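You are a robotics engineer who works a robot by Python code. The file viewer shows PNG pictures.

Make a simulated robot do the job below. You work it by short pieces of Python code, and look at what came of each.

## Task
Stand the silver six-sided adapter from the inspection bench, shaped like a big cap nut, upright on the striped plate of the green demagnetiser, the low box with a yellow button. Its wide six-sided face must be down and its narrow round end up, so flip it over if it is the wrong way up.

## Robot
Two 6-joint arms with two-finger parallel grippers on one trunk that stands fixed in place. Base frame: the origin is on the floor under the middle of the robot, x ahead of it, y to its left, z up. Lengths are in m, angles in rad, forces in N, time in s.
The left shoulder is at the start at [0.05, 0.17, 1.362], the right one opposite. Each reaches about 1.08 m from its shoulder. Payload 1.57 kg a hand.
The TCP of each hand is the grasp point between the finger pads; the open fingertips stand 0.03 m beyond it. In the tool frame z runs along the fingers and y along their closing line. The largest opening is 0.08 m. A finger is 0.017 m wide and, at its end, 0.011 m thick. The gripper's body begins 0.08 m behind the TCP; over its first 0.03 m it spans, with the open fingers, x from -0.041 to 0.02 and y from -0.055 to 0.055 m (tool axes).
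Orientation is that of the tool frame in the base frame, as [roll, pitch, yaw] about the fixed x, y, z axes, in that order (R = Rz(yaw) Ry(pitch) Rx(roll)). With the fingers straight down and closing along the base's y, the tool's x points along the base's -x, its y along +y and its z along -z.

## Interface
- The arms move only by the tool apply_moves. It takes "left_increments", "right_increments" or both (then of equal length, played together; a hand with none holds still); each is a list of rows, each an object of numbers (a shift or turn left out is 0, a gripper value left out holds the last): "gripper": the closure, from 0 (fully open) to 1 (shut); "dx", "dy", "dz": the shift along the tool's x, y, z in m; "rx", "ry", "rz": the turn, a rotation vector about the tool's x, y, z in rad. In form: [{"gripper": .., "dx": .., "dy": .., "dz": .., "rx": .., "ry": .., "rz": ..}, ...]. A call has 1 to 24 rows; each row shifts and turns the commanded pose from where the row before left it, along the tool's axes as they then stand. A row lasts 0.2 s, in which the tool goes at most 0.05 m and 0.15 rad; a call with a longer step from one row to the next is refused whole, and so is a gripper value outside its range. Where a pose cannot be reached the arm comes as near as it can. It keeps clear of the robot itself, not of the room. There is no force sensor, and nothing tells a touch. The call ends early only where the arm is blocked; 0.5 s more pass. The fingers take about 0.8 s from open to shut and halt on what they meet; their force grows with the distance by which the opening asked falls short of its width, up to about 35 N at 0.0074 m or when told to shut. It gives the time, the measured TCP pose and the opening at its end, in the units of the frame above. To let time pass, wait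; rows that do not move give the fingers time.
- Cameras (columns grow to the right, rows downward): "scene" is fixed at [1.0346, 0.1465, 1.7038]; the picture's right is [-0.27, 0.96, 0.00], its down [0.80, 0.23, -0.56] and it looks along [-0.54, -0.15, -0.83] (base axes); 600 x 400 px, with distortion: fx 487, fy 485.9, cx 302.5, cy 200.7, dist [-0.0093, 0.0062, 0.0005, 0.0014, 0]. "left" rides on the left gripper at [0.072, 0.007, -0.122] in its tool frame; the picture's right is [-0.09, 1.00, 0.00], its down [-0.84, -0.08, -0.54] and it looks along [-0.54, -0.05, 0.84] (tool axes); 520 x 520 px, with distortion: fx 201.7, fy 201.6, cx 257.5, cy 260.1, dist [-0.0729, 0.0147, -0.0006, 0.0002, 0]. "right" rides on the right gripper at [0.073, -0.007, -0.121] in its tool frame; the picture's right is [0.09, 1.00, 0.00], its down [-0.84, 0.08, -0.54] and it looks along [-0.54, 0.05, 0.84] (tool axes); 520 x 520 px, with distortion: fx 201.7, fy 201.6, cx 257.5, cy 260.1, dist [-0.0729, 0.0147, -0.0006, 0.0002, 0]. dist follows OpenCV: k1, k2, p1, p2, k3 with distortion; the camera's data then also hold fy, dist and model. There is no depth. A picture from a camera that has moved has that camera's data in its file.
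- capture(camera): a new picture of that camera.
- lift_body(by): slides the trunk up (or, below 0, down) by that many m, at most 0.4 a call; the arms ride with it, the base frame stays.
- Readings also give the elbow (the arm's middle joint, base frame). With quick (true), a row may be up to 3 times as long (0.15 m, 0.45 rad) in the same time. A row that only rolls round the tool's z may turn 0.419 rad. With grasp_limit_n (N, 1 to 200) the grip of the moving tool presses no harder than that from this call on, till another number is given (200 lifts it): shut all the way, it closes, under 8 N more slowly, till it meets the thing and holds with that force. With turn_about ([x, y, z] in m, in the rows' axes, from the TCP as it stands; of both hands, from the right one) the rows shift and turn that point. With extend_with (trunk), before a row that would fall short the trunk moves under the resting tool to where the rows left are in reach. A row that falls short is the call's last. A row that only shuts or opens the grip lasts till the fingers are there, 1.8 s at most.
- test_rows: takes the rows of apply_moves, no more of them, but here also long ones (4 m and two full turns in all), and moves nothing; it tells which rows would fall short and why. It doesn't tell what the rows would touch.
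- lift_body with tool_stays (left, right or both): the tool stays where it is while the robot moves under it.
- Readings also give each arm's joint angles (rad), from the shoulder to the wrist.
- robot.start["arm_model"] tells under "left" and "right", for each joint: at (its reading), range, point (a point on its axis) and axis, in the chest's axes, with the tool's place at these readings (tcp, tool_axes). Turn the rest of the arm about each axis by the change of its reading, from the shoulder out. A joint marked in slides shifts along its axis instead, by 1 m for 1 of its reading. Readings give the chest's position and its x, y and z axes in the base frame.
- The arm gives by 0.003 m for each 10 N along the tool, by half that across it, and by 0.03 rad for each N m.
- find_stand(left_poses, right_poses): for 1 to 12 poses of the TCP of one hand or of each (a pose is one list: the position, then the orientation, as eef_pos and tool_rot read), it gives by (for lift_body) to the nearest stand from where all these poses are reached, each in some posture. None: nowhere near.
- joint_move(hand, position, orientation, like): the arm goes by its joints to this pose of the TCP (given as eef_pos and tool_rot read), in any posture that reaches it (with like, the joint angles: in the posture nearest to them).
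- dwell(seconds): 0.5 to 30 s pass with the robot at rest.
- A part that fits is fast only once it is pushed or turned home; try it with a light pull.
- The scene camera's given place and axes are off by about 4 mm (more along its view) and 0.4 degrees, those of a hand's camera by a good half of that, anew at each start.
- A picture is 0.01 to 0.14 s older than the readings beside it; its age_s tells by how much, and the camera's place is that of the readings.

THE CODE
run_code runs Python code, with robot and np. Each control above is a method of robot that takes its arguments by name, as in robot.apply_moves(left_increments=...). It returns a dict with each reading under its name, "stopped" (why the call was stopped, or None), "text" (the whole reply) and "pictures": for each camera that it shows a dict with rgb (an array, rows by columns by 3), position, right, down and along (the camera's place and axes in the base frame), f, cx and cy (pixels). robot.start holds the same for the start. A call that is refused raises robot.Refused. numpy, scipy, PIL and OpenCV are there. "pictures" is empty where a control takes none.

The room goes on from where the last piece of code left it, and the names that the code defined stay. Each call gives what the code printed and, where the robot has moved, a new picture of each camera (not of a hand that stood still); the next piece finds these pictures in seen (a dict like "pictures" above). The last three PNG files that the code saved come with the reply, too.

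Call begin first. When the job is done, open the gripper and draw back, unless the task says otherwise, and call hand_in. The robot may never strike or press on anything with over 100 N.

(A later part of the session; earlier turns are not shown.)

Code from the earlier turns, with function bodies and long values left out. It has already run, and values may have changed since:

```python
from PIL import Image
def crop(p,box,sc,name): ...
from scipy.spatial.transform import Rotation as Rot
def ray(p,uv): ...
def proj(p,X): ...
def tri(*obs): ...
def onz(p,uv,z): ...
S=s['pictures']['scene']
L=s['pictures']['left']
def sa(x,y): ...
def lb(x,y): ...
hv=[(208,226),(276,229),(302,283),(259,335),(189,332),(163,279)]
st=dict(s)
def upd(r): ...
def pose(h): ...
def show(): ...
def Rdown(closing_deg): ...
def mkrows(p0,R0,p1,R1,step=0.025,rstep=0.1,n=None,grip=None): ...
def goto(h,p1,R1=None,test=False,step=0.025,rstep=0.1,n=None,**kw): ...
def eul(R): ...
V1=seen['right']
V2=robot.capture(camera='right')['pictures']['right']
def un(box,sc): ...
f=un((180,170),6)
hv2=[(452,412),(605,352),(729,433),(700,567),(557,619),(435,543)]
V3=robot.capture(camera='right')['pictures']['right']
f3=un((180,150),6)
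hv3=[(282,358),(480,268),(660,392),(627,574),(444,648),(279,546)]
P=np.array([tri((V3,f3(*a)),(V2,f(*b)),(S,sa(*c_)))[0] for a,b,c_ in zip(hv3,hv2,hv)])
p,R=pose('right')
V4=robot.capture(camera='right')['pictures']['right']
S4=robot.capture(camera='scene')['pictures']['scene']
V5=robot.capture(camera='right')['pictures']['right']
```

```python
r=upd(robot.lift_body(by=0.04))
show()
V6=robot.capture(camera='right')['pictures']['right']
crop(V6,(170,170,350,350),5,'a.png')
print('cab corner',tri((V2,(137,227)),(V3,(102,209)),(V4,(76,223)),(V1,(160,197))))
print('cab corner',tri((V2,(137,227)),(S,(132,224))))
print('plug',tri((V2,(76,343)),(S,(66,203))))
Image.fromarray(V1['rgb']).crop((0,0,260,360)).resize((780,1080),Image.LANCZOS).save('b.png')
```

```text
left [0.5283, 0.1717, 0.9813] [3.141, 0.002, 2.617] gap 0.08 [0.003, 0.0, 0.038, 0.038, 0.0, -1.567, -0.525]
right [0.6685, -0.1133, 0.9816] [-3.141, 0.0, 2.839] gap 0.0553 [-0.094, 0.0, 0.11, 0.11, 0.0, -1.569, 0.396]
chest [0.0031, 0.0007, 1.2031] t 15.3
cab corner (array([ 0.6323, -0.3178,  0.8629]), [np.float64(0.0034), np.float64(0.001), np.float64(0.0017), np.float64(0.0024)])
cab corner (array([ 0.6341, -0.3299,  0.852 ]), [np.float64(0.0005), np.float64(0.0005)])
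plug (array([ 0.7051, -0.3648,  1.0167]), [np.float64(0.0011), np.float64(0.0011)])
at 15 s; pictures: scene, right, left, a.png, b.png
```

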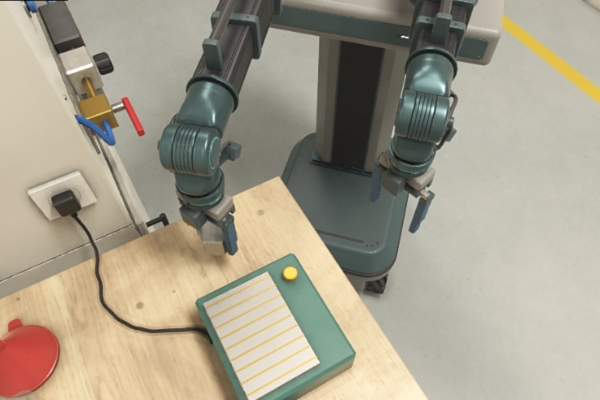

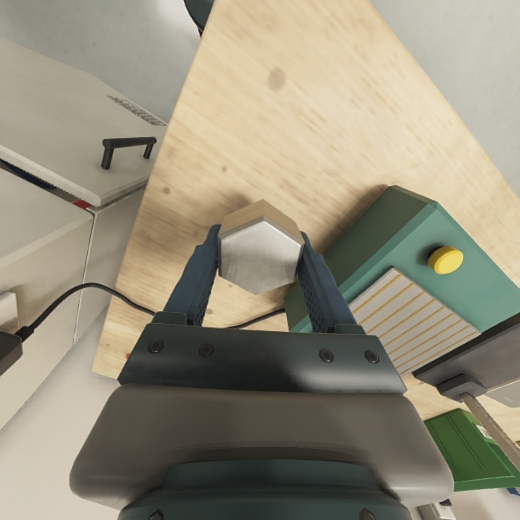

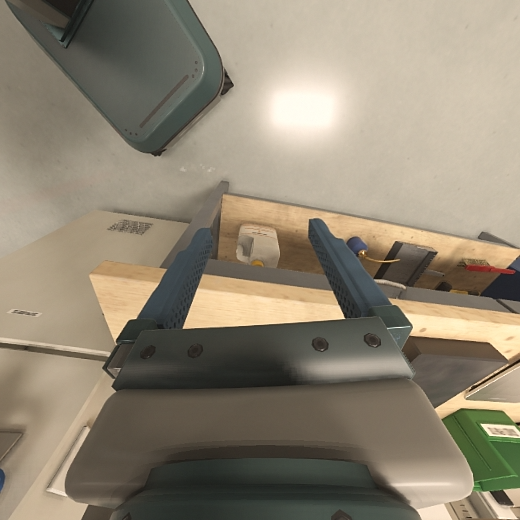

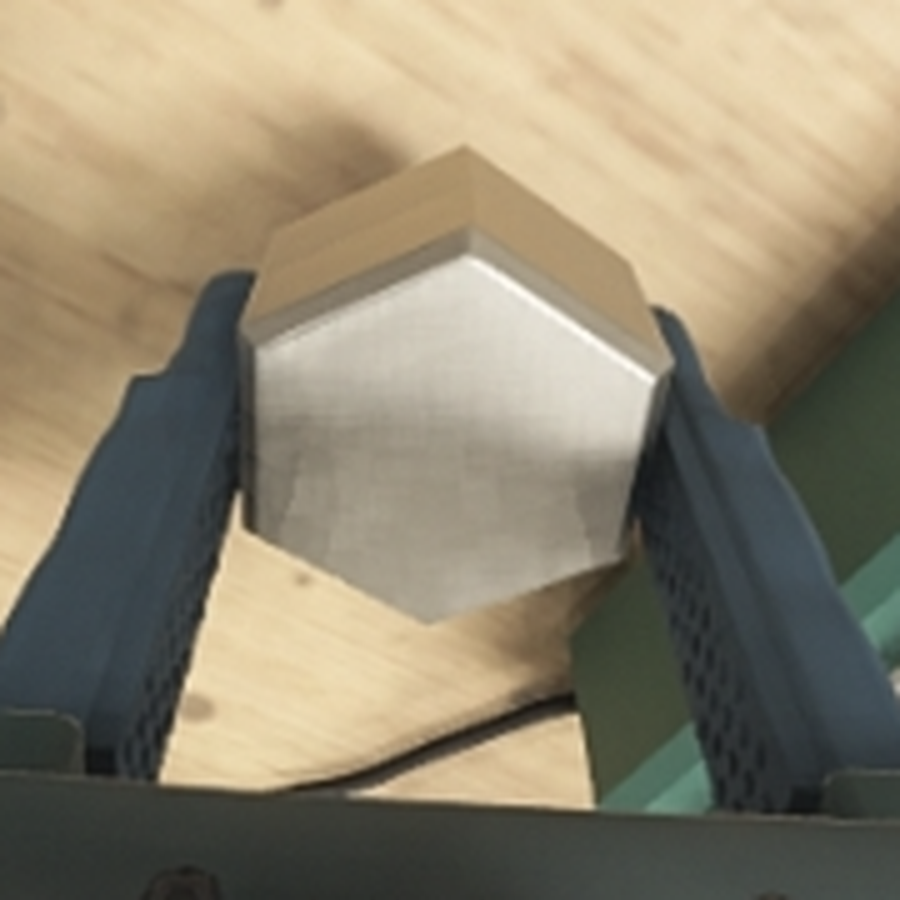

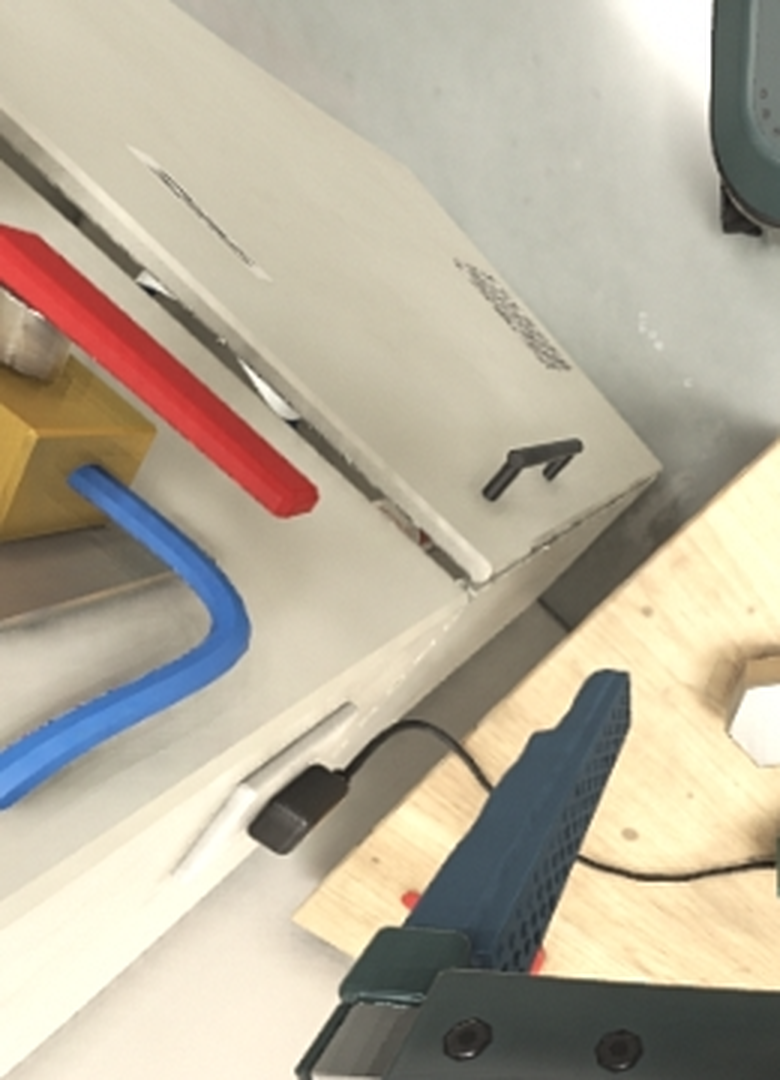

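```python
r=upd(robot.lift_body(by=0.09))
show()
def wrows(h,wxy,R1,step=0.02,rstep=0.08,n=None):
    p0,R0=pose(h);w0=p0-0.22*R0[:,2];w1=np.array([wxy[0],wxy[1],w0[2]])
    rv=Rot.from_matrix(R0.T@R1).as_rotvec()
    if n is None:n=max(1,int(np.ceil(max(np.linalg.norm(w1-w0)/step,np.linalg.norm(rv)/rstep))))
    rows=[];p,R=p0,R0
    for i in range(1,n+1):
        u=i/n; t=0.5*u+0.5*(3*u*u-2*u**3)
        Rn=R0@Rot.from_rotvec(rv*t).as_matrix();pn=w0+(w1-w0)*t+0.22*Rn[:,2]
        rows+=mkrows(p,R,pn,Rn,n=1);p,R=pn,Rn
    return rows
def RzX(z,x):
    z=np.array(z,float);z/=np.linalg.norm(z);x=np.array(x,float);x-=z*(x@z);x/=np.linalg.norm(x);return np.column_stack([x,np.cross(z,x),z])
a=np.radians(30)
RH=RzX([0,1,0],[-np.cos(a),0,-np.sin(a)])
LH=RzX([0,-1,0],[-np.cos(a),0,np.sin(a)])
print(RH,LH)
lrows=wrows('left',[0.61,0.38],LH,n=24)
rrows=wrows('right',[0.61,-0.18],RH,n=24)
print(robot.test_rows(left_increments=lrows)['text'])
print(robot.test_rows(left_increments=lrows,right_increments=rrows)['text'])
Lv=robot.capture(camera='left')['pictures']['left']
print('granite',onz(L,(265,257),0.95),onz(L,(207,322),0.95),onz(L,(322,305),0.95))
```

```text
left [0.5287, 0.1692, 1.073] [3.141, 0.002, 2.617] gap 0.08 [0.0, 0.0, 0.038, 0.038, 0.0, -1.567, -0.524]
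right [0.6686, -0.1131, 1.0718] [-3.141, 0.0, 2.839] gap 0.0553 [-0.094, 0.0, 0.11, 0.11, 0.0, -1.569, 0.396]
chest [0.0022, -0.0011, 1.2937] t 16.9
[[-0.866 -0.5    0.   ]
 [ 0.     0.     1.   ]
 [-0.5    0.866  0.   ]] [[-0.866 -0.5    0.   ]
 [ 0.    -0.    -1.   ]
 [ 0.5   -0.866  0.   ]]
left hand would fall short: row 13, 14, 15, 16, 17, 18, 19, 20, 21, 22, 23, 24 (row 13: the arm would meet the robot's body; short by 0.011 m and 0.07 rad; another posture of the arm reaches the last pose; with extend_with the robot looks for a place from which the rows are in reach)
left hand would fall short: row 13, 14, 15, 16, 17, 18, 19, 20, 21, 22, 23, 24 (row 13: the arm would meet the robot's body; short by 0.011 m and 0.07 rad; another posture of the arm reaches the last pose; with extend_with the robot looks for a place from which the rows are in reach)
granite [0.819 0.259 0.95 ] [0.9848 0.1117 0.95  ] [0.9534 0.3741 0.95  ]
at 17 s; pictures: scene, right, left
```

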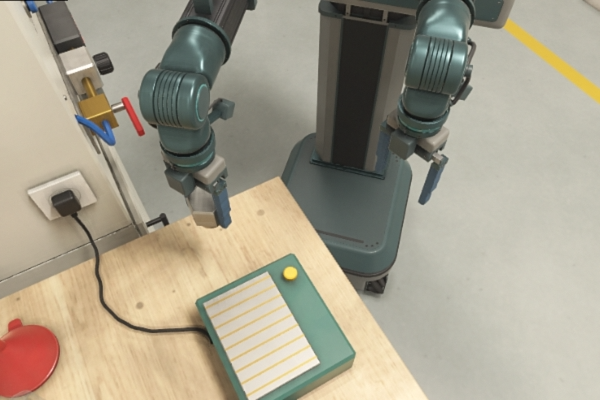

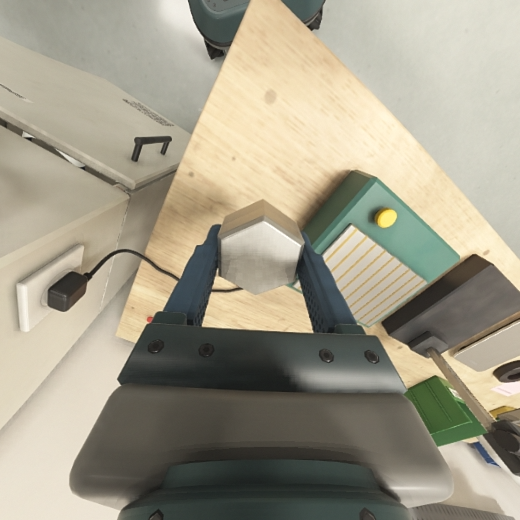

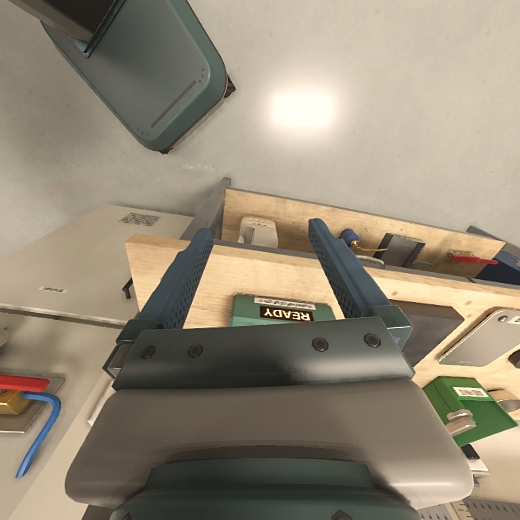

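```python
def mk(ar):
    a=np.radians(ar);b=np.radians(ar+60)
    return RzX([0,1,0],[-np.cos(a),0,np.sin(a)]),RzX([0,-1,0],[-np.cos(b),0,np.sin(b)])
for ar in(-30,-15,0,30):
    RH,LH=mk(ar)
    for yl in(0.33,0.36):
        lrows=wrows('left',[0.61,yl],LH,n=24)
        rrows=wrows('right',[0.61,-0.19],RH,n=24)
        print(ar,yl,robot.test_rows(left_increments=lrows,right_increments=rrows)['text'][:250])
```

```text
-30 0.33 left hand would fall short: row 13, 14, 15, 16, 17, 18, 19, 20, 21, 22, 23, 24 (row 13: the arm would meet the robot's body; short by 0.011 m and 0.07 rad; another posture of the arm reaches the last pose; with extend_with the robot looks for a place
-30 0.36 left hand would fall short: row 13, 14, 15, 16, 17, 18, 19, 20, 21, 22, 23, 24 (row 13: the arm would meet the robot's body; short by 0.011 m and 0.07 rad; another posture of the arm reaches the last pose; with extend_with the robot looks for a place
-15 0.33 left hand would fall short: row 12, 13, 14, 15, 16, 17, 18, 19, 20, 21, 22, 23, 24 (row 12: the arm would meet the robot's body; short by 0.015 m and 0.105 rad; another posture of the arm reaches the last pose; with extend_with the robot looks for a 
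-15 0.36 left hand would fall short: row 12, 13, 14, 15, 16, 17, 18, 19, 20, 21, 22, 23, 24 (row 12: the arm would meet the robot's body; short by 0.014 m and 0.105 rad; another posture of the arm reaches the last pose; with extend_with the robot looks for a 
0 0.33 left hand would fall short: row 10, 11, 12, 13, 14, 15, 16, 17, 18, 19, 20, 21, 22, 23, 24 (row 10: the arm would meet the robot's body; short by 0.004 m and 0.035 rad; another posture of the arm reaches the last pose; with extend_with the robot look
0 0.36 left hand would fall short: row 10, 11, 12, 13, 14, 15, 16, 17, 18, 19, 20, 21, 22, 23, 24 (row 10: the arm would meet the robot's body; short by 0.004 m and 0.035 rad; another posture of the arm reaches the last pose; with extend_with the robot look
30 0.33 left hand would fall short: row 9, 10, 11, 12, 13, 14, 15, 16, 17, 18, 19, 20, 21, 22, 23, 24 (row 9: the arm would meet the robot's body; short by 0.013 m and 0.122 rad; another posture of the arm reaches the last pose; with extend_with the robot lo
30 0.36 left hand would fall short: row 9, 10, 11, 12, 13, 14, 15, 16, 17, 18, 19, 20, 21, 22, 23, 24 (row 9: the arm would meet the robot's body; short by 0.012 m and 0.122 rad; another posture of the arm reaches the last pose; with extend_with the robot lo
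at 17 s; pictures: scene
```

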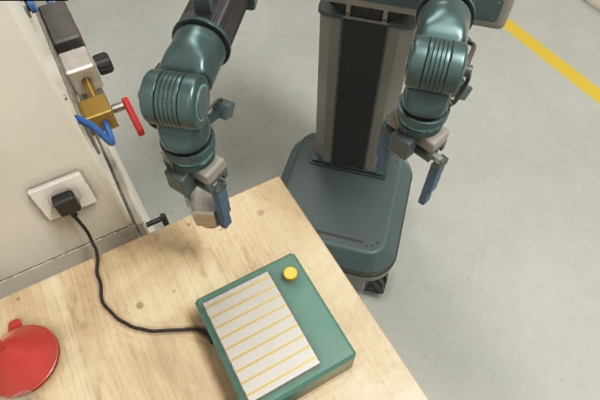

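```python
R0w=np.array([[0,0,1.],[0,1,0],[-1,0,0]])
SH={'left':np.array([0.0505,0.17]),'right':np.array([0.0505,-0.17])}
def ik(h,wxy,R):
    d=np.array(wxy[:2])-SH[h];psi=np.arctan2(d[1],d[0])
    return Rot.from_matrix(Rot.from_euler('z',-psi).as_matrix()@R@R0w.T).as_euler('XYX')
def fk(h,wxy,q):
    d=np.array(wxy[:2])-SH[h];psi=np.arctan2(d[1],d[0])
    return Rot.from_euler('z',psi).as_matrix()@Rot.from_euler('XYX',q).as_matrix()@R0w
def jrows(h,wxy,R1,n=24):
    p0,R0=pose(h);w0=p0-0.22*R0[:,2];w1=np.array([wxy[0],wxy[1],w0[2]])
    q0=ik(h,w0,R0);q1=ik(h,w1,R1)
    rows=[];p,R=p0,R0
    for i in range(1,n+1):
        u=i/n; t=0.5*u+0.5*(3*u*u-2*u**3)
        w=w0+(w1-w0)*t;Rn=fk(h,w,q0+(q1-q0)*t);pn=w+0.22*Rn[:,2]
        rows+=mkrows(p,R,pn,Rn,n=1);p,R=pn,Rn
    return rows
for ar in(-30,-15,0,30):
    RH,LH=mk(ar)
    for yl in(0.33,0.36):
        lrows=jrows('left',[0.61,yl],LH,n=24)
        rrows=jrows('right',[0.61,-0.19],RH,n=24)
        print(ar,yl,np.degrees(ik('left',[0.61,yl],LH)),np.degrees(ik('right',[0.61,-0.19],RH)),robot.test_rows(left_increments=lrows,right_increments=rrows)['text'][:250])
```

```text
-30 0.33 [-90.     105.9589 -30.    ] [ 90.      92.0472 -30.    ] every row is in reach
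-30 0.36 [-90.     108.7569 -30.    ] [ 90.      92.0472 -30.    ] every row is in reach
-15 0.33 [-90.     105.9589 -45.    ] [ 90.      92.0472 -15.    ] every row is in reach
-15 0.36 [-90.     108.7569 -45.    ] [ 90.      92.0472 -15.    ] every row is in reach
0 0.33 [-90.     105.9589 -60.    ] [90.     92.0472  0.    ] every row is in reach
0 0.36 [-90.     108.7569 -60.    ] [90.     92.0472  0.    ] every row is in reach
30 0.33 [-90.     105.9589 -90.    ] [90.     92.0472 30.    ] every row is in reach
30 0.36 [-90.     108.7569 -90.    ] [90.     92.0472 30.    ] every row is in reach
at 17 s; pictures: scene
```

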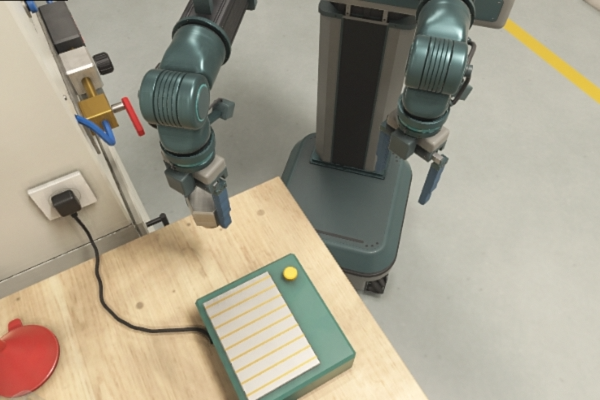

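```python
RH,LH=mk(-30)
r=upd(robot.apply_moves(left_increments=jrows('left',[0.61,0.365],LH)))
show()
if not r['stopped']:
    r=upd(robot.apply_moves(right_increments=jrows('right',[0.61,-0.19],RH)))
    r=upd(robot.dwell(seconds=0.5))
show()
def caps():
    return [robot.capture(camera=c)['pictures'][c] for c in('scene','left','right')]
Sc,Lc,Rc=caps()
crop(Lc,(170,130,350,310),5,'a.png');crop(Rc,(170,150,350,330),5,'b.png');crop(Sc,(200,60,420,220),5,'c.png')
```

```text
left [0.6089, 0.1478, 1.2924] [-1.584, -0.525, -3.139] gap 0.08 [0.339, 0.0, 0.096, 0.096, 1.559, -1.913, 0.518]
right [0.6692, -0.1122, 1.0745] [-3.141, 0.0, 2.839] gap 0.0553 [-0.093, 0.0, 0.11, 0.11, 0.0, -1.569, 0.396]
chest [0.0018, 0.0007, 1.2953] t 21.9
left [0.6085, 0.1477, 1.2929] [-1.574, -0.525, -3.14] gap 0.08 [0.34, 0.0, 0.096, 0.096, 1.566, -1.911, 0.522]
right [0.608, 0.0301, 1.2925] [1.577, 0.526, -3.137] gap 0.0553 [0.037, 0.0, 0.079, 0.079, 1.564, -1.609, -0.531]
chest [0.0027, 0.0006, 1.2947] t 27.7
at 28 s; pictures: scene, right, left, a.png, b.png, c.png
```

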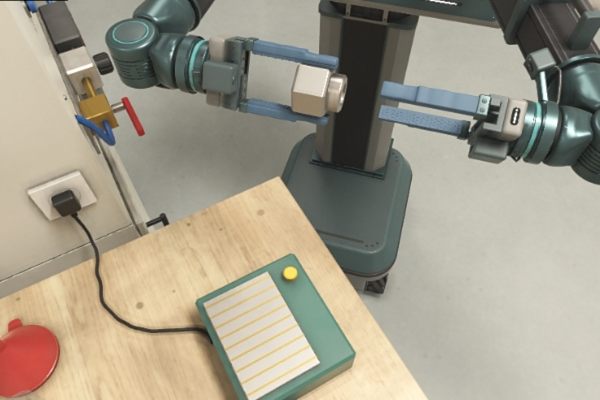

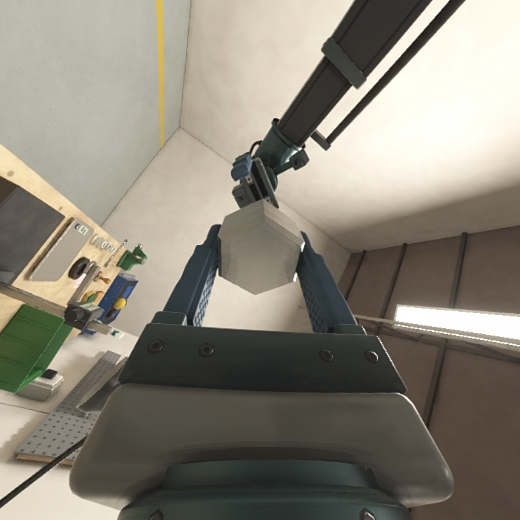

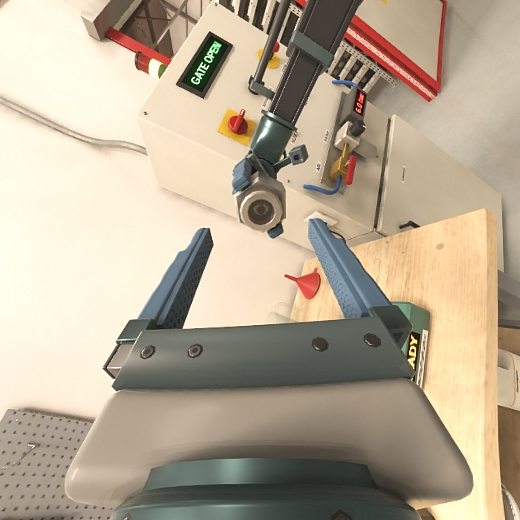

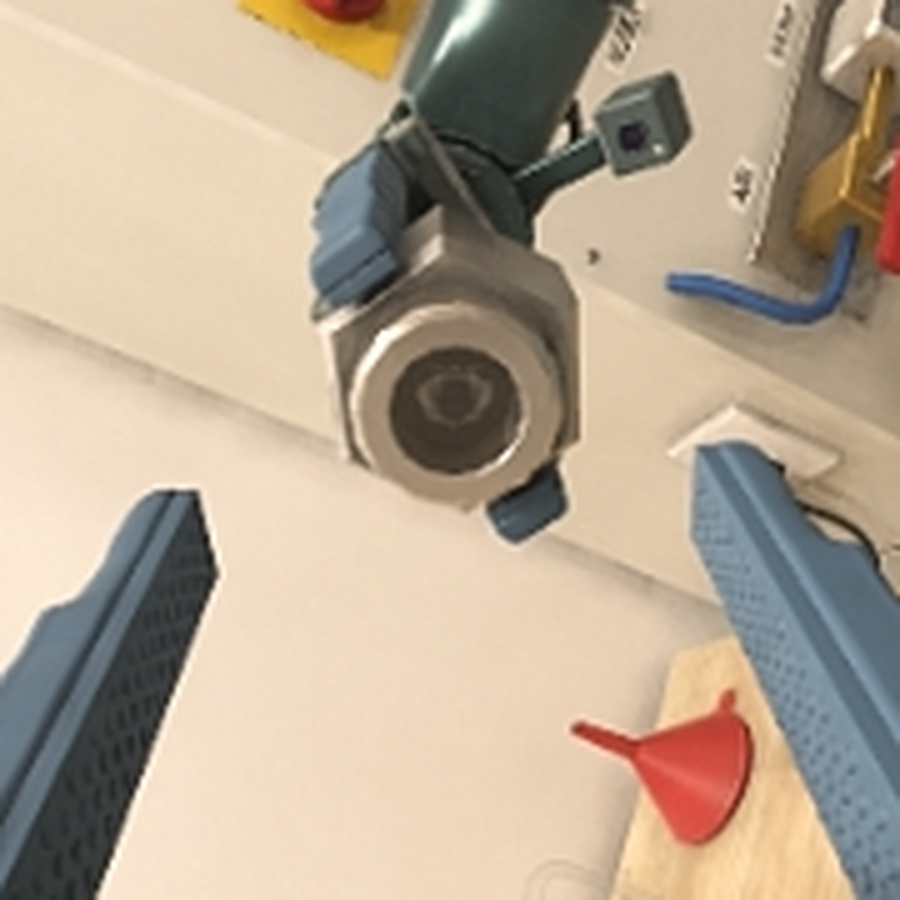

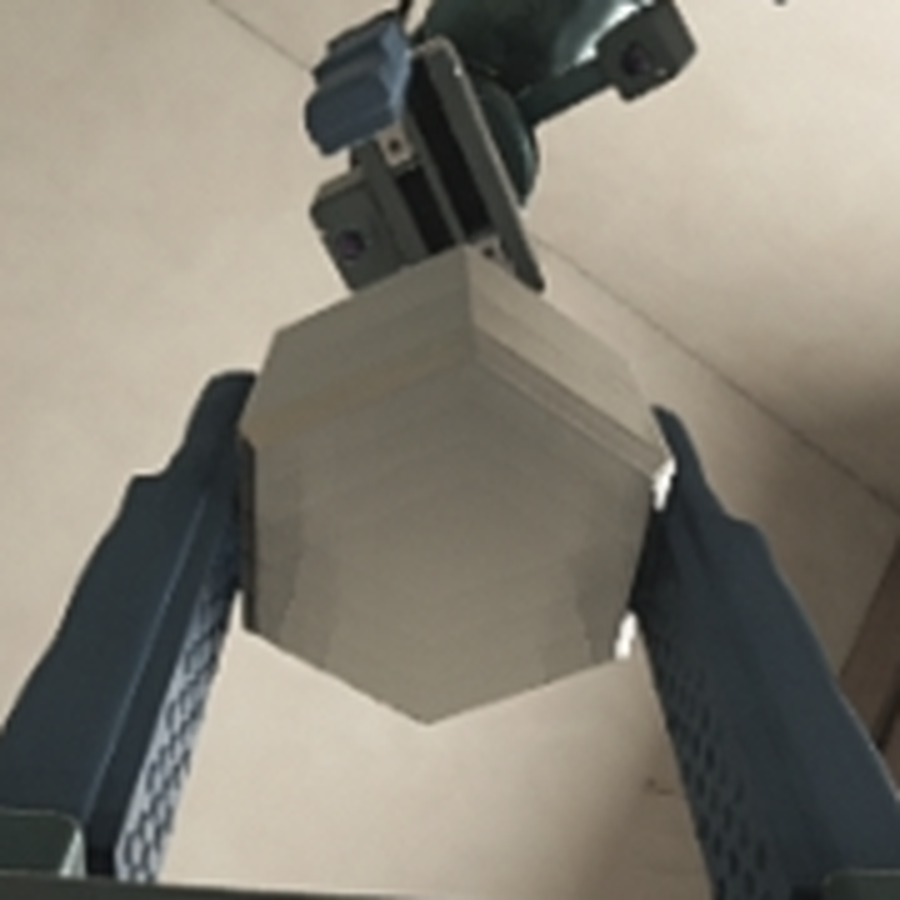

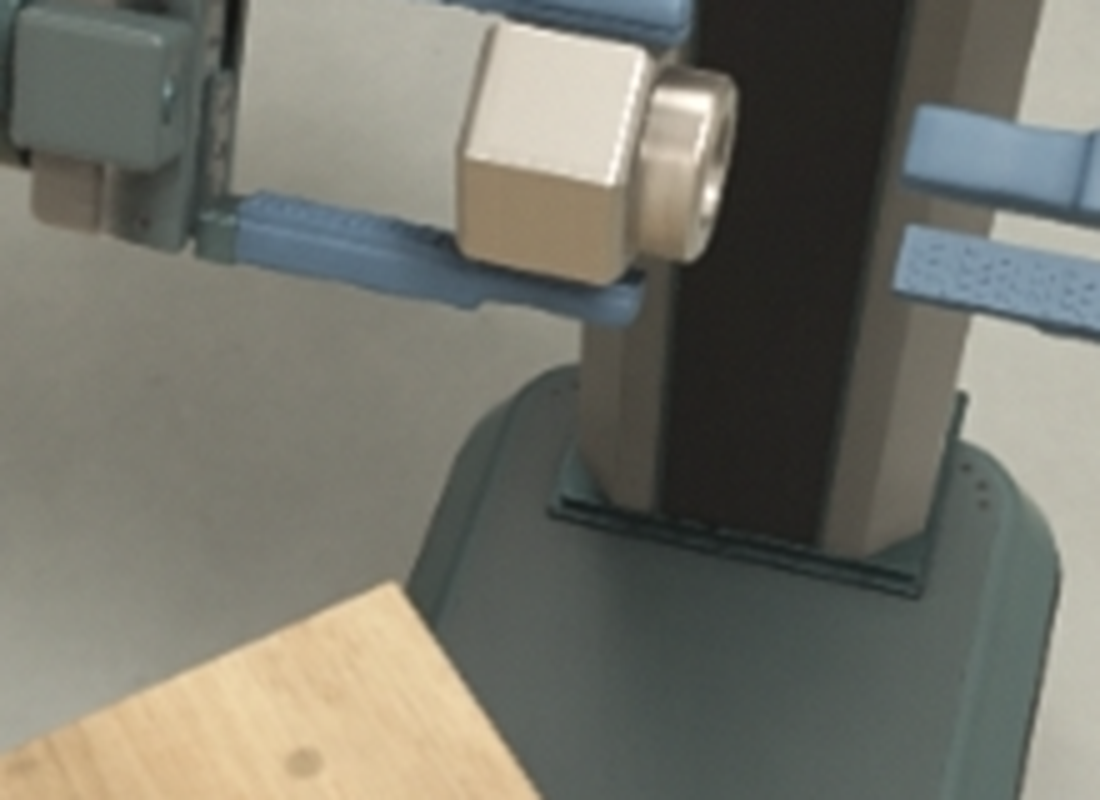

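```python
from PIL import ImageDraw
def model(c,Rm,hh=0.039,H=0.057,rc=0.032,rr=0.0215):
    # c: centre of wide face, Rm[:,2]: axis to round end, corners along Rm[:,0]
    an=np.radians(np.arange(7)*60);ring=np.c_[rc*np.cos(an),rc*np.sin(an),0*an]
    a2=np.linspace(0,2*np.pi,33);cir=np.c_[rr*np.cos(a2),rr*np.sin(a2),0*a2+H]
    ls=[ring,ring+[0,0,hh],cir]+[np.array([q,q+[0,0,hh]]) for q in ring[:6]]
    return [c+l@Rm.T for l in ls]
def fingers(h,gap=None):
    p,R=pose(h);g=(gap or st[h+'_finger_gap'])/2
    return [p+np.array([[-.0085,y,-.03],[-.0085,y,.03],[.0085,y,.03],[.0085,y,-.03]])@R.T for y in(-g,g)]
def over(p,box,sc,name,lines,lines2=()):
    im=Image.fromarray(p['rgb']).crop(box); im=im.resize((im.width*sc,im.height*sc),Image.LANCZOS);d=ImageDraw.Draw(im)
    for ls,col in((lines,'red'),(lines2,'lime')):
        for l in ls:
            uv=(proj(p,l)-box[:2]+.5)*sc-.5;d.line([tuple(x) for x in uv],fill=col,width=1)
    im.save(name)
pr,Rr_=pose('right')
M=model(pr+Rr_@[0,0,-0.008],Rr_)
F=fingers('left')+fingers('right')
over(Lc,(190,160,340,280),7,'a.png',M,F);over(Rc,(190,160,330,310),6,'b.png',M,F);over(Sc,(260,40,420,150),7,'c.png',M,F)
```

```text
at 28 s; pictures: a.png, b.png, c.png
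```

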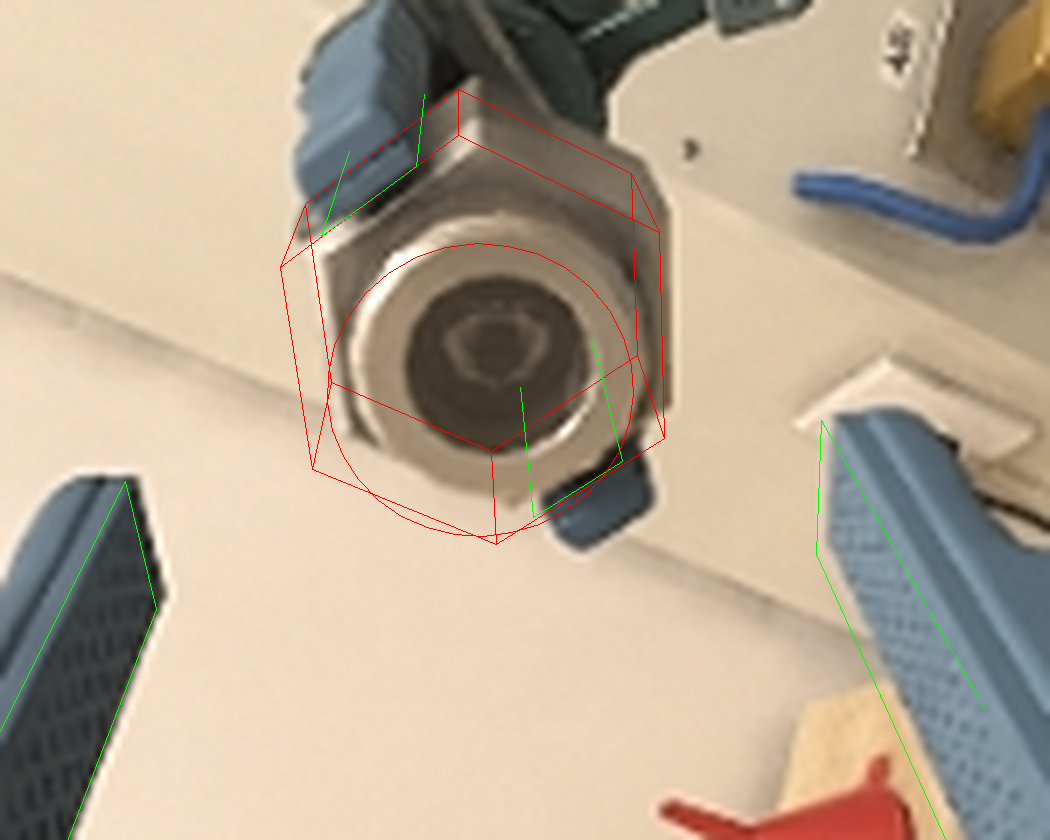

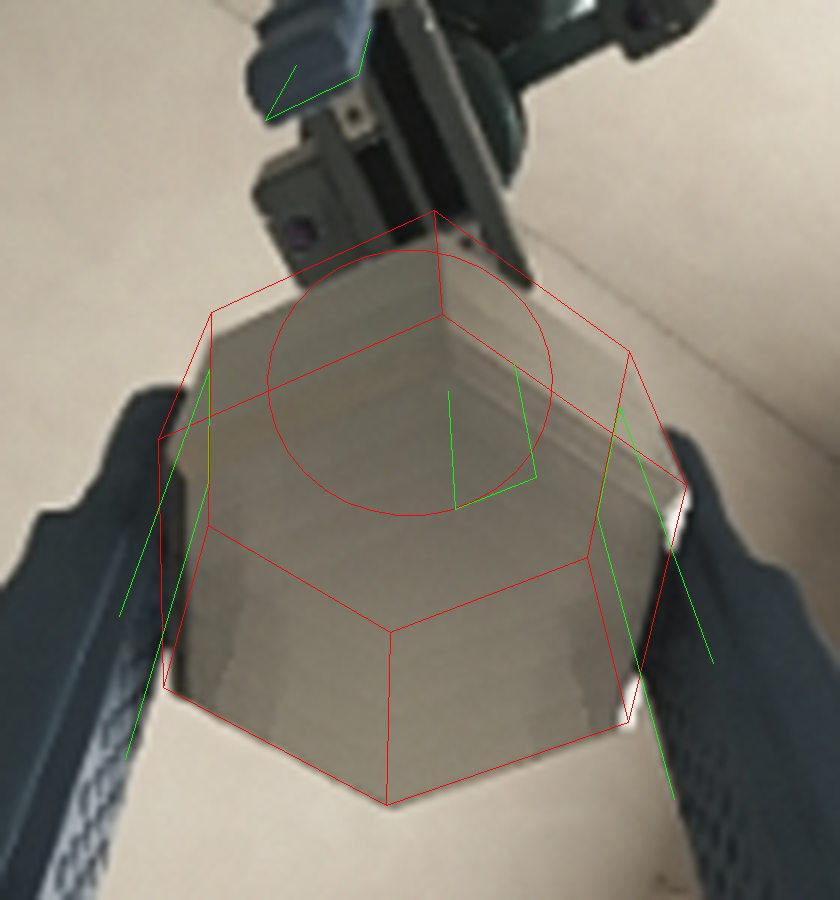

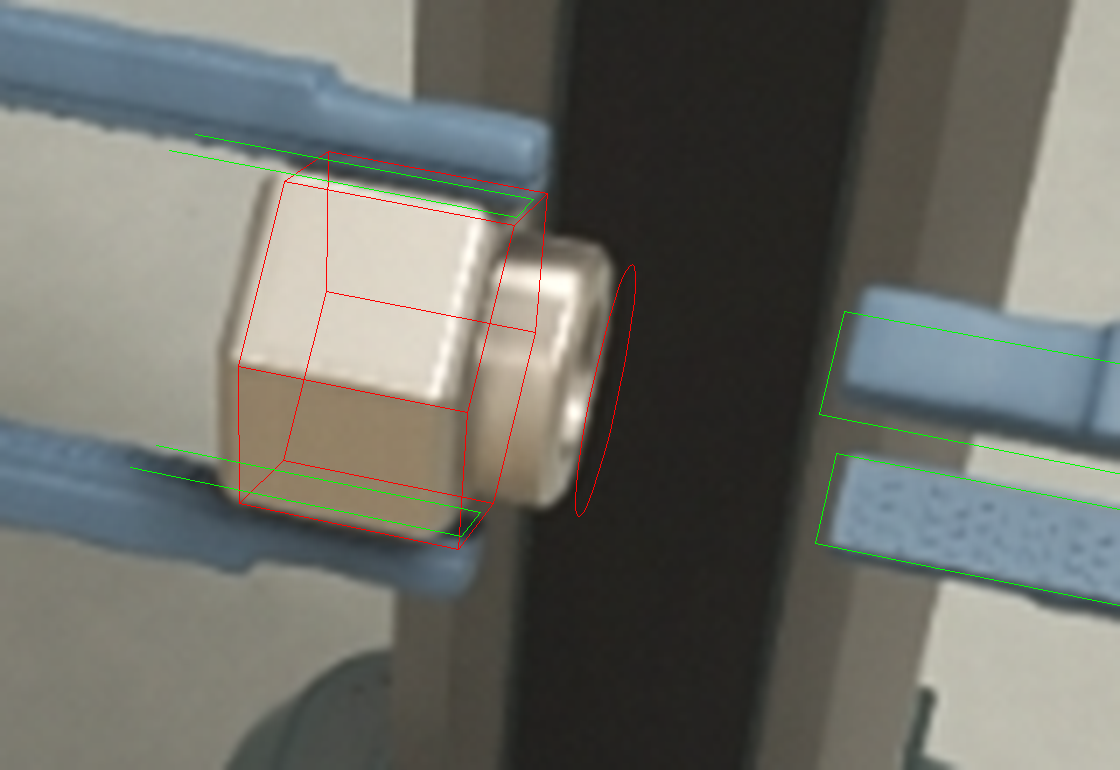

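```python
pr,Rr_=pose('right')
t=pr+Rr_@[0,0,0.068]
r=goto('left',t,LH,step=0.01)
r=upd(robot.dwell(seconds=0.5))
show()
def look(off=-0.012):
    global Sc,Lc,Rc
    Sc,Lc,Rc=caps()
    pr,Rr_=pose('right');pl,Rl=pose('left')
    print('left in right frame',Rr_.T@(pl-pr),'axes',Rr_.T@Rl)
    M=model(pr+Rr_@[0,0,off],Rr_,H=0.056)
    F=fingers('left')+fingers('right')
    over(Lc,(180,160,340,310),6,'a.png',M,F);over(Rc,(180,160,340,310),6,'b.png',M,F);over(Sc,(260,40,420,150),7,'c.png',M,F)
look()
```

```text
left [0.6098, 0.0985, 1.2919] [-1.577, -0.525, -3.14] gap 0.08 [0.258, 0.0, 0.087, 0.087, 1.566, -1.831, 0.522]
right [0.6081, 0.03, 1.2925] [1.577, 0.526, -3.137] gap 0.0553 [0.037, 0.0, 0.079, 0.079, 1.564, -1.609, -0.531]
chest [0.0027, 0.0005, 1.2947] t 29.6
left in right frame [-0.0014 -0.0011  0.0685] axes [[ 0.4967  0.8679  0.008 ]
 [ 0.8679 -0.4966 -0.0078]
 [-0.0028  0.0108 -0.9999]]
at 30 s; pictures: scene, left, a.png, b.png, c.png
```

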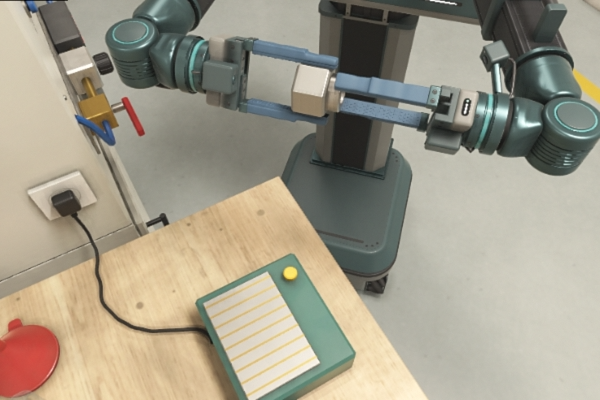

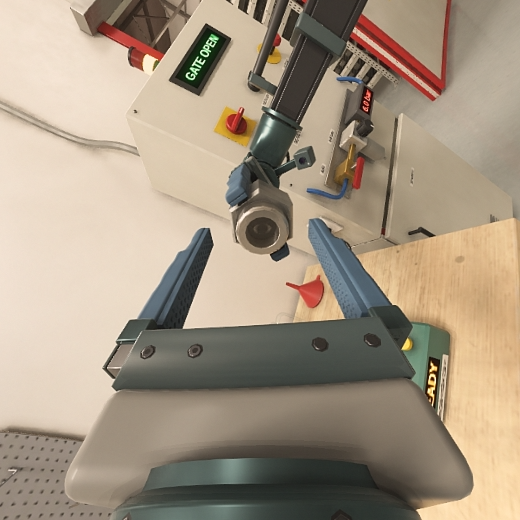

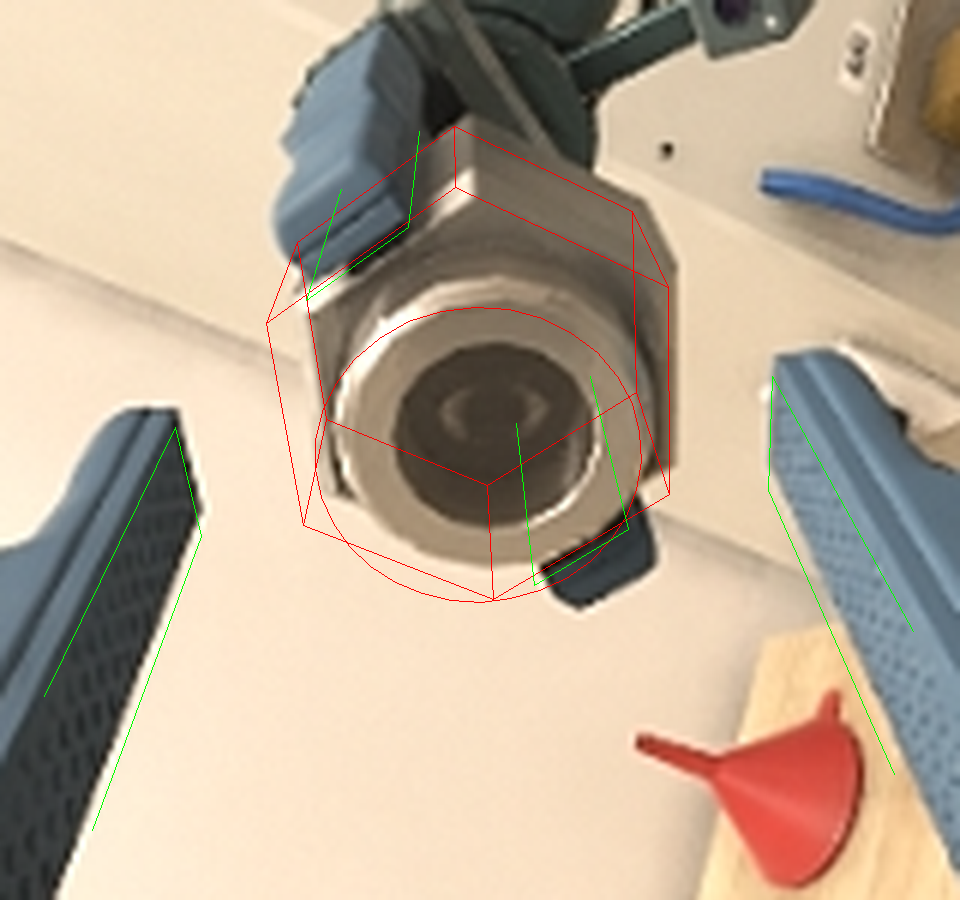

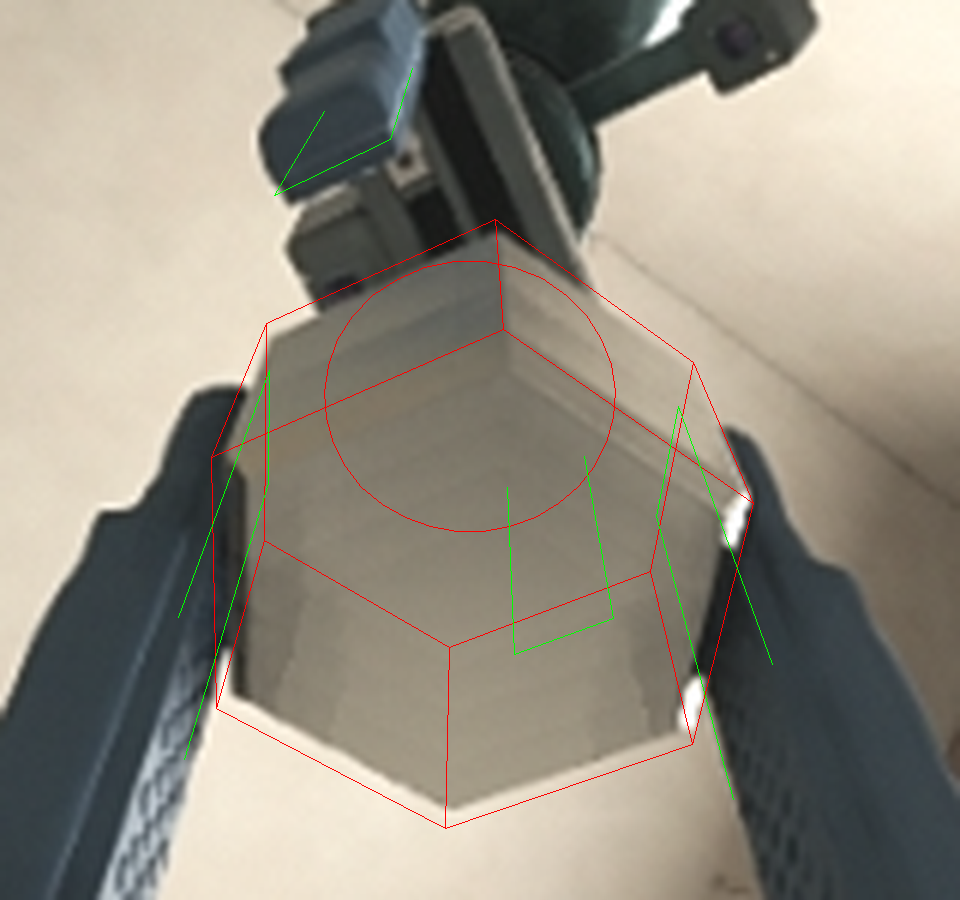

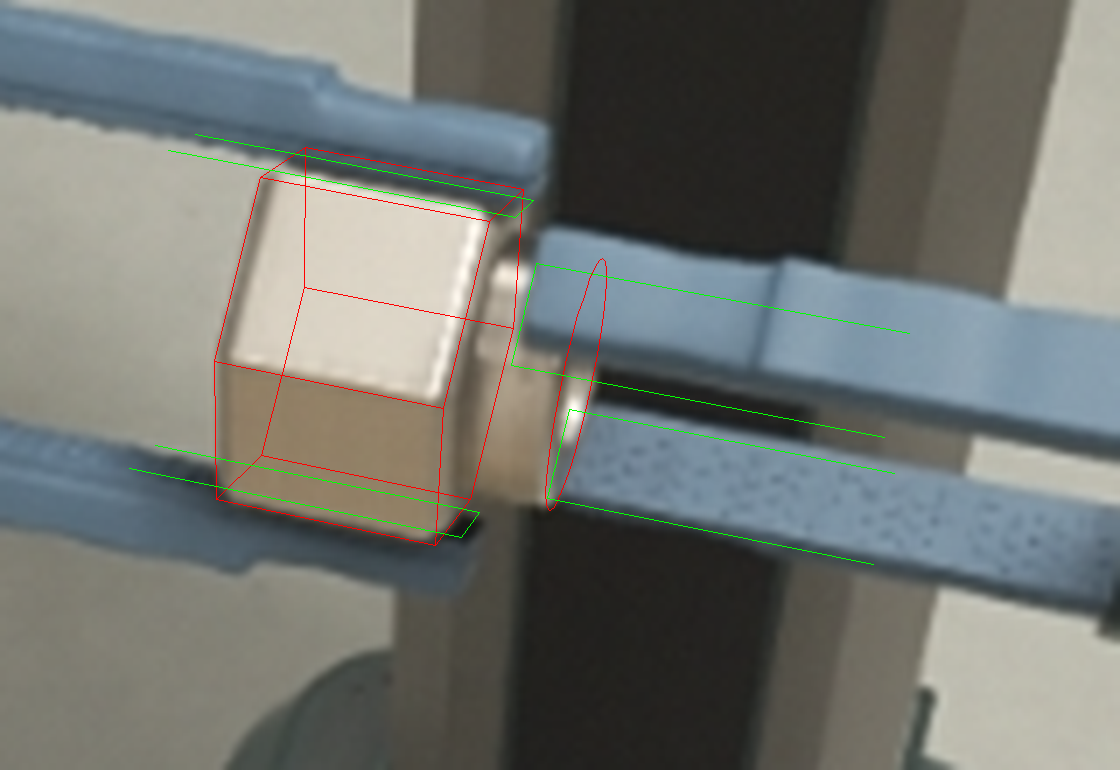

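```python
pr,Rr_=pose('right')
t=pr+Rr_@[0,0,0.025]+[-0.0005,0,0]
r=goto('left',t,LH,step=0.008)
r=upd(robot.dwell(seconds=0.5))
show()
look(-0.011)
```

```text
left [0.6064, 0.0523, 1.2935] [-1.562, -0.522, 3.136] gap 0.08 [0.185, 0.0, 0.082, 0.082, 1.578, -1.758, 0.524]
right [0.6084, 0.0288, 1.291] [1.572, 0.529, -3.139] gap 0.0553 [0.037, 0.0, 0.079, 0.079, 1.569, -1.609, -0.529]
chest [0.0017, 0.0004, 1.2929] t 31.8
left in right frame [0.0004 0.0032 0.0235] axes [[ 0.4967  0.8679 -0.0006]
 [ 0.8679 -0.4967  0.0073]
 [ 0.0061 -0.0041 -1.    ]]
at 32 s; pictures: scene, left, a.png, b.png, c.png
```

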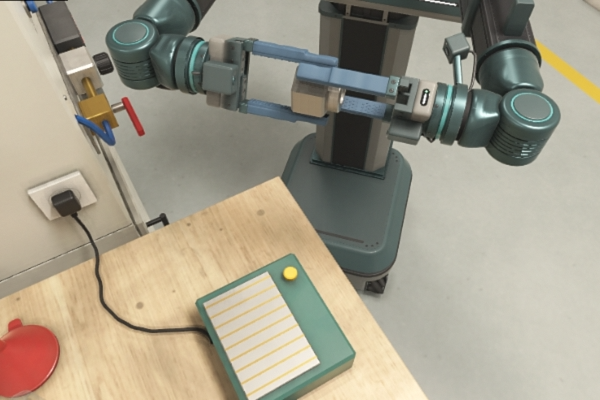

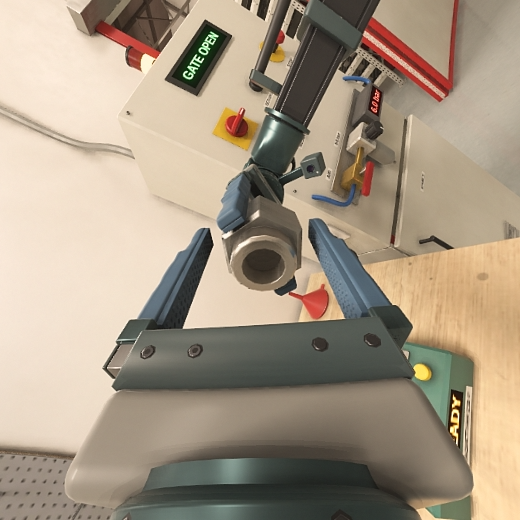

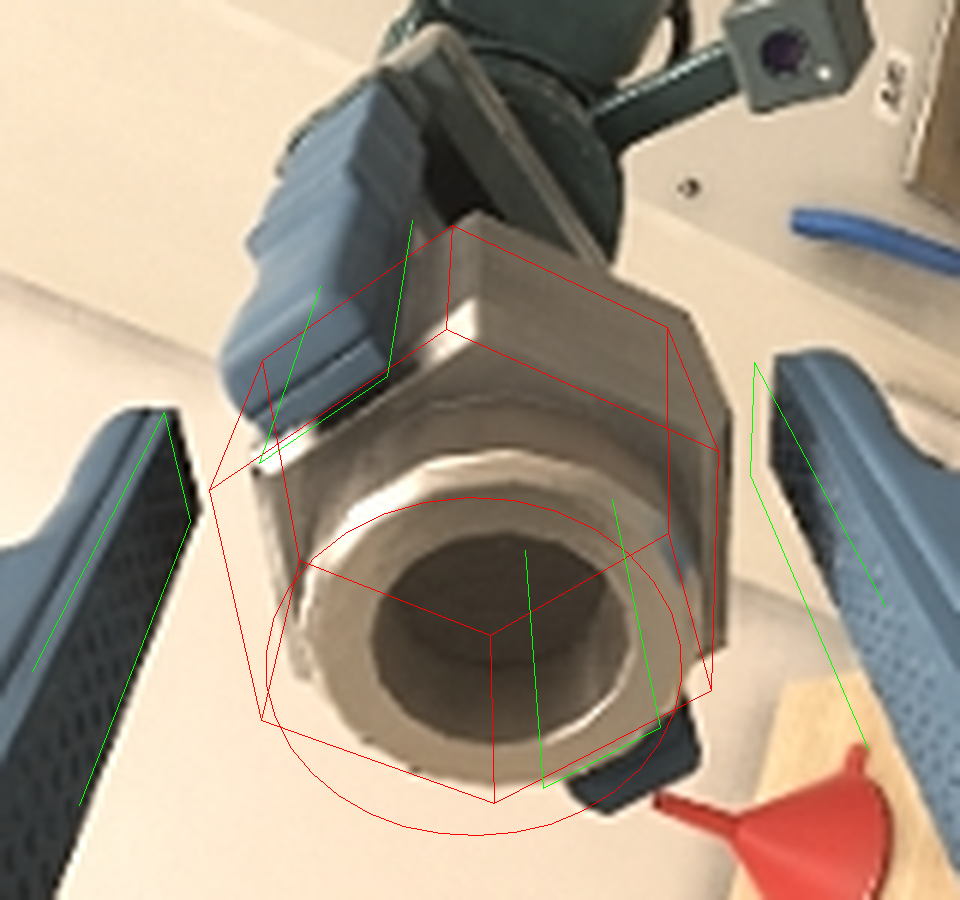

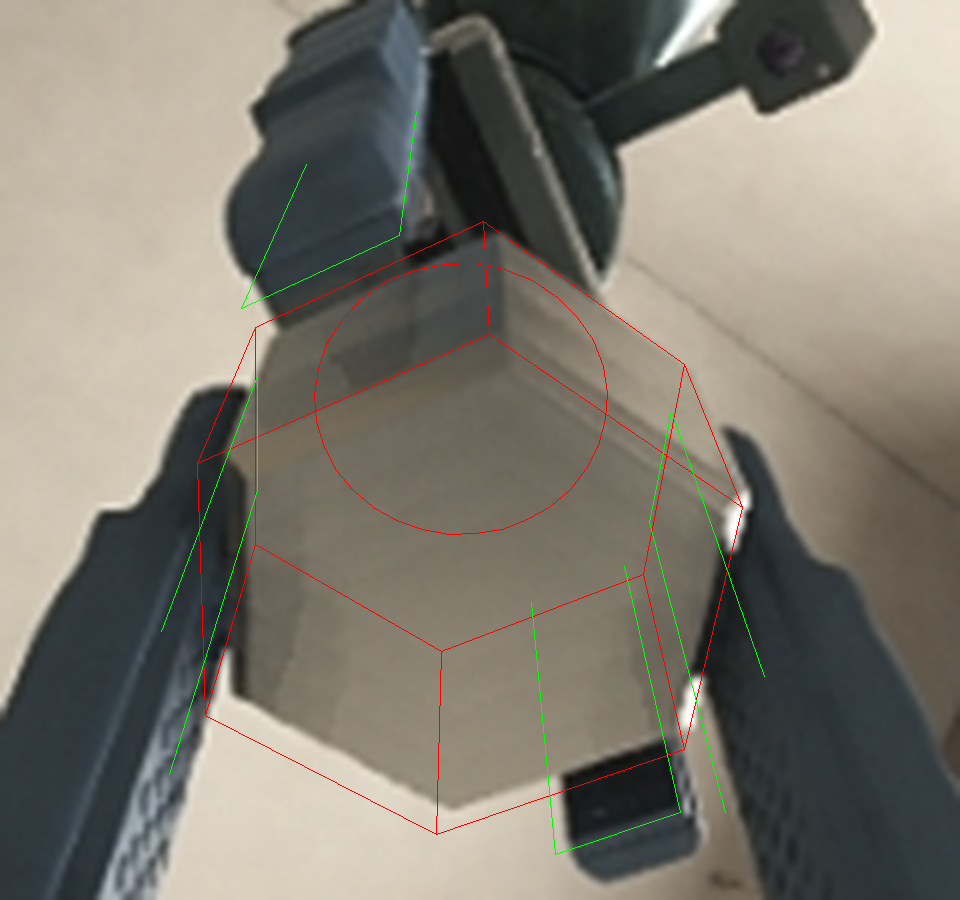

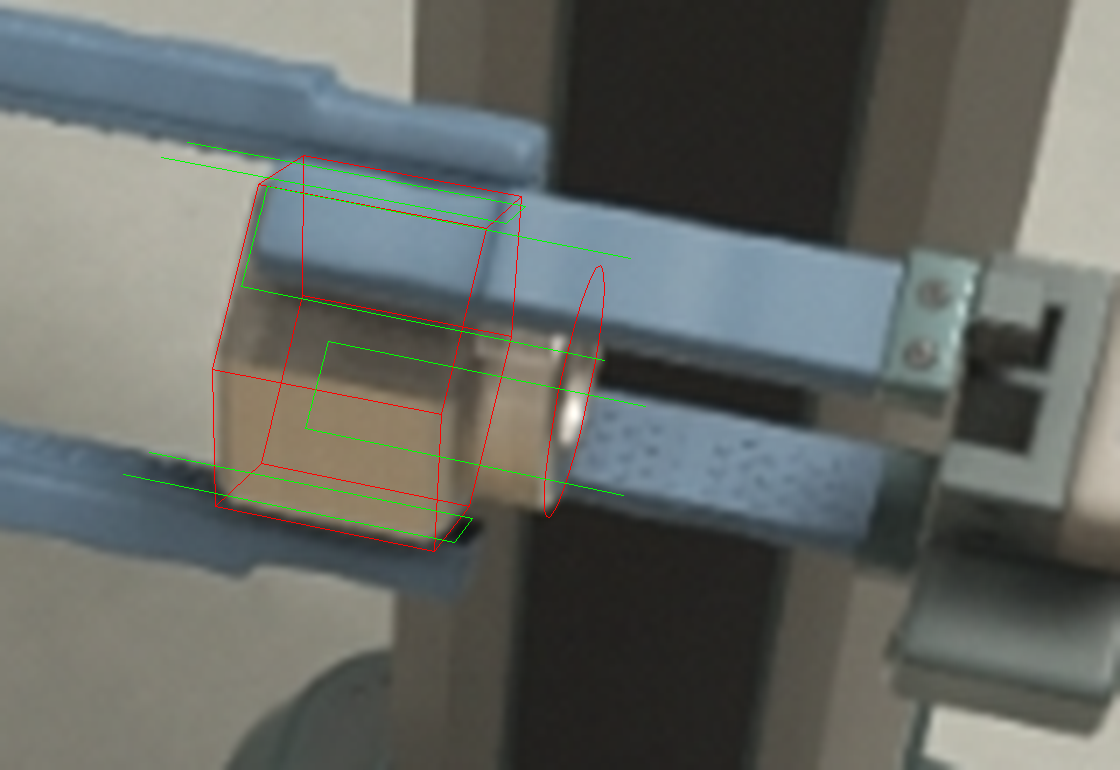

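```python
r=upd(robot.apply_moves(left_increments=[{'dz':-0.002},{},{'gripper':0.15},{'gripper':0.25},{'gripper':0.3},{'gripper':0.35},{'gripper':0.4},{'gripper':0.45},{'gripper':1.0},{}]))
r=upd(robot.dwell(seconds=0.5))
show()
Sc,Lc,Rc=caps()
crop(Lc,(180,160,340,310),6,'a.png');crop(Rc,(180,160,340,310),6,'b.png');crop(Sc,(260,40,420,150),7,'c.png')
```

```text
left [0.6052, 0.0549, 1.2932] [-1.569, -0.517, 3.136] gap 0.055 [0.188, 0.0, 0.082, 0.082, 1.571, -1.763, 0.517]
right [0.6089, 0.0289, 1.2915] [1.571, 0.527, -3.141] gap 0.0553 [0.037, 0.0, 0.079, 0.079, 1.571, -1.607, -0.527]
chest [0.0017, 0.0004, 1.2929] t 35.1
at 35 s; pictures: scene, left, a.png, b.png, c.png
```

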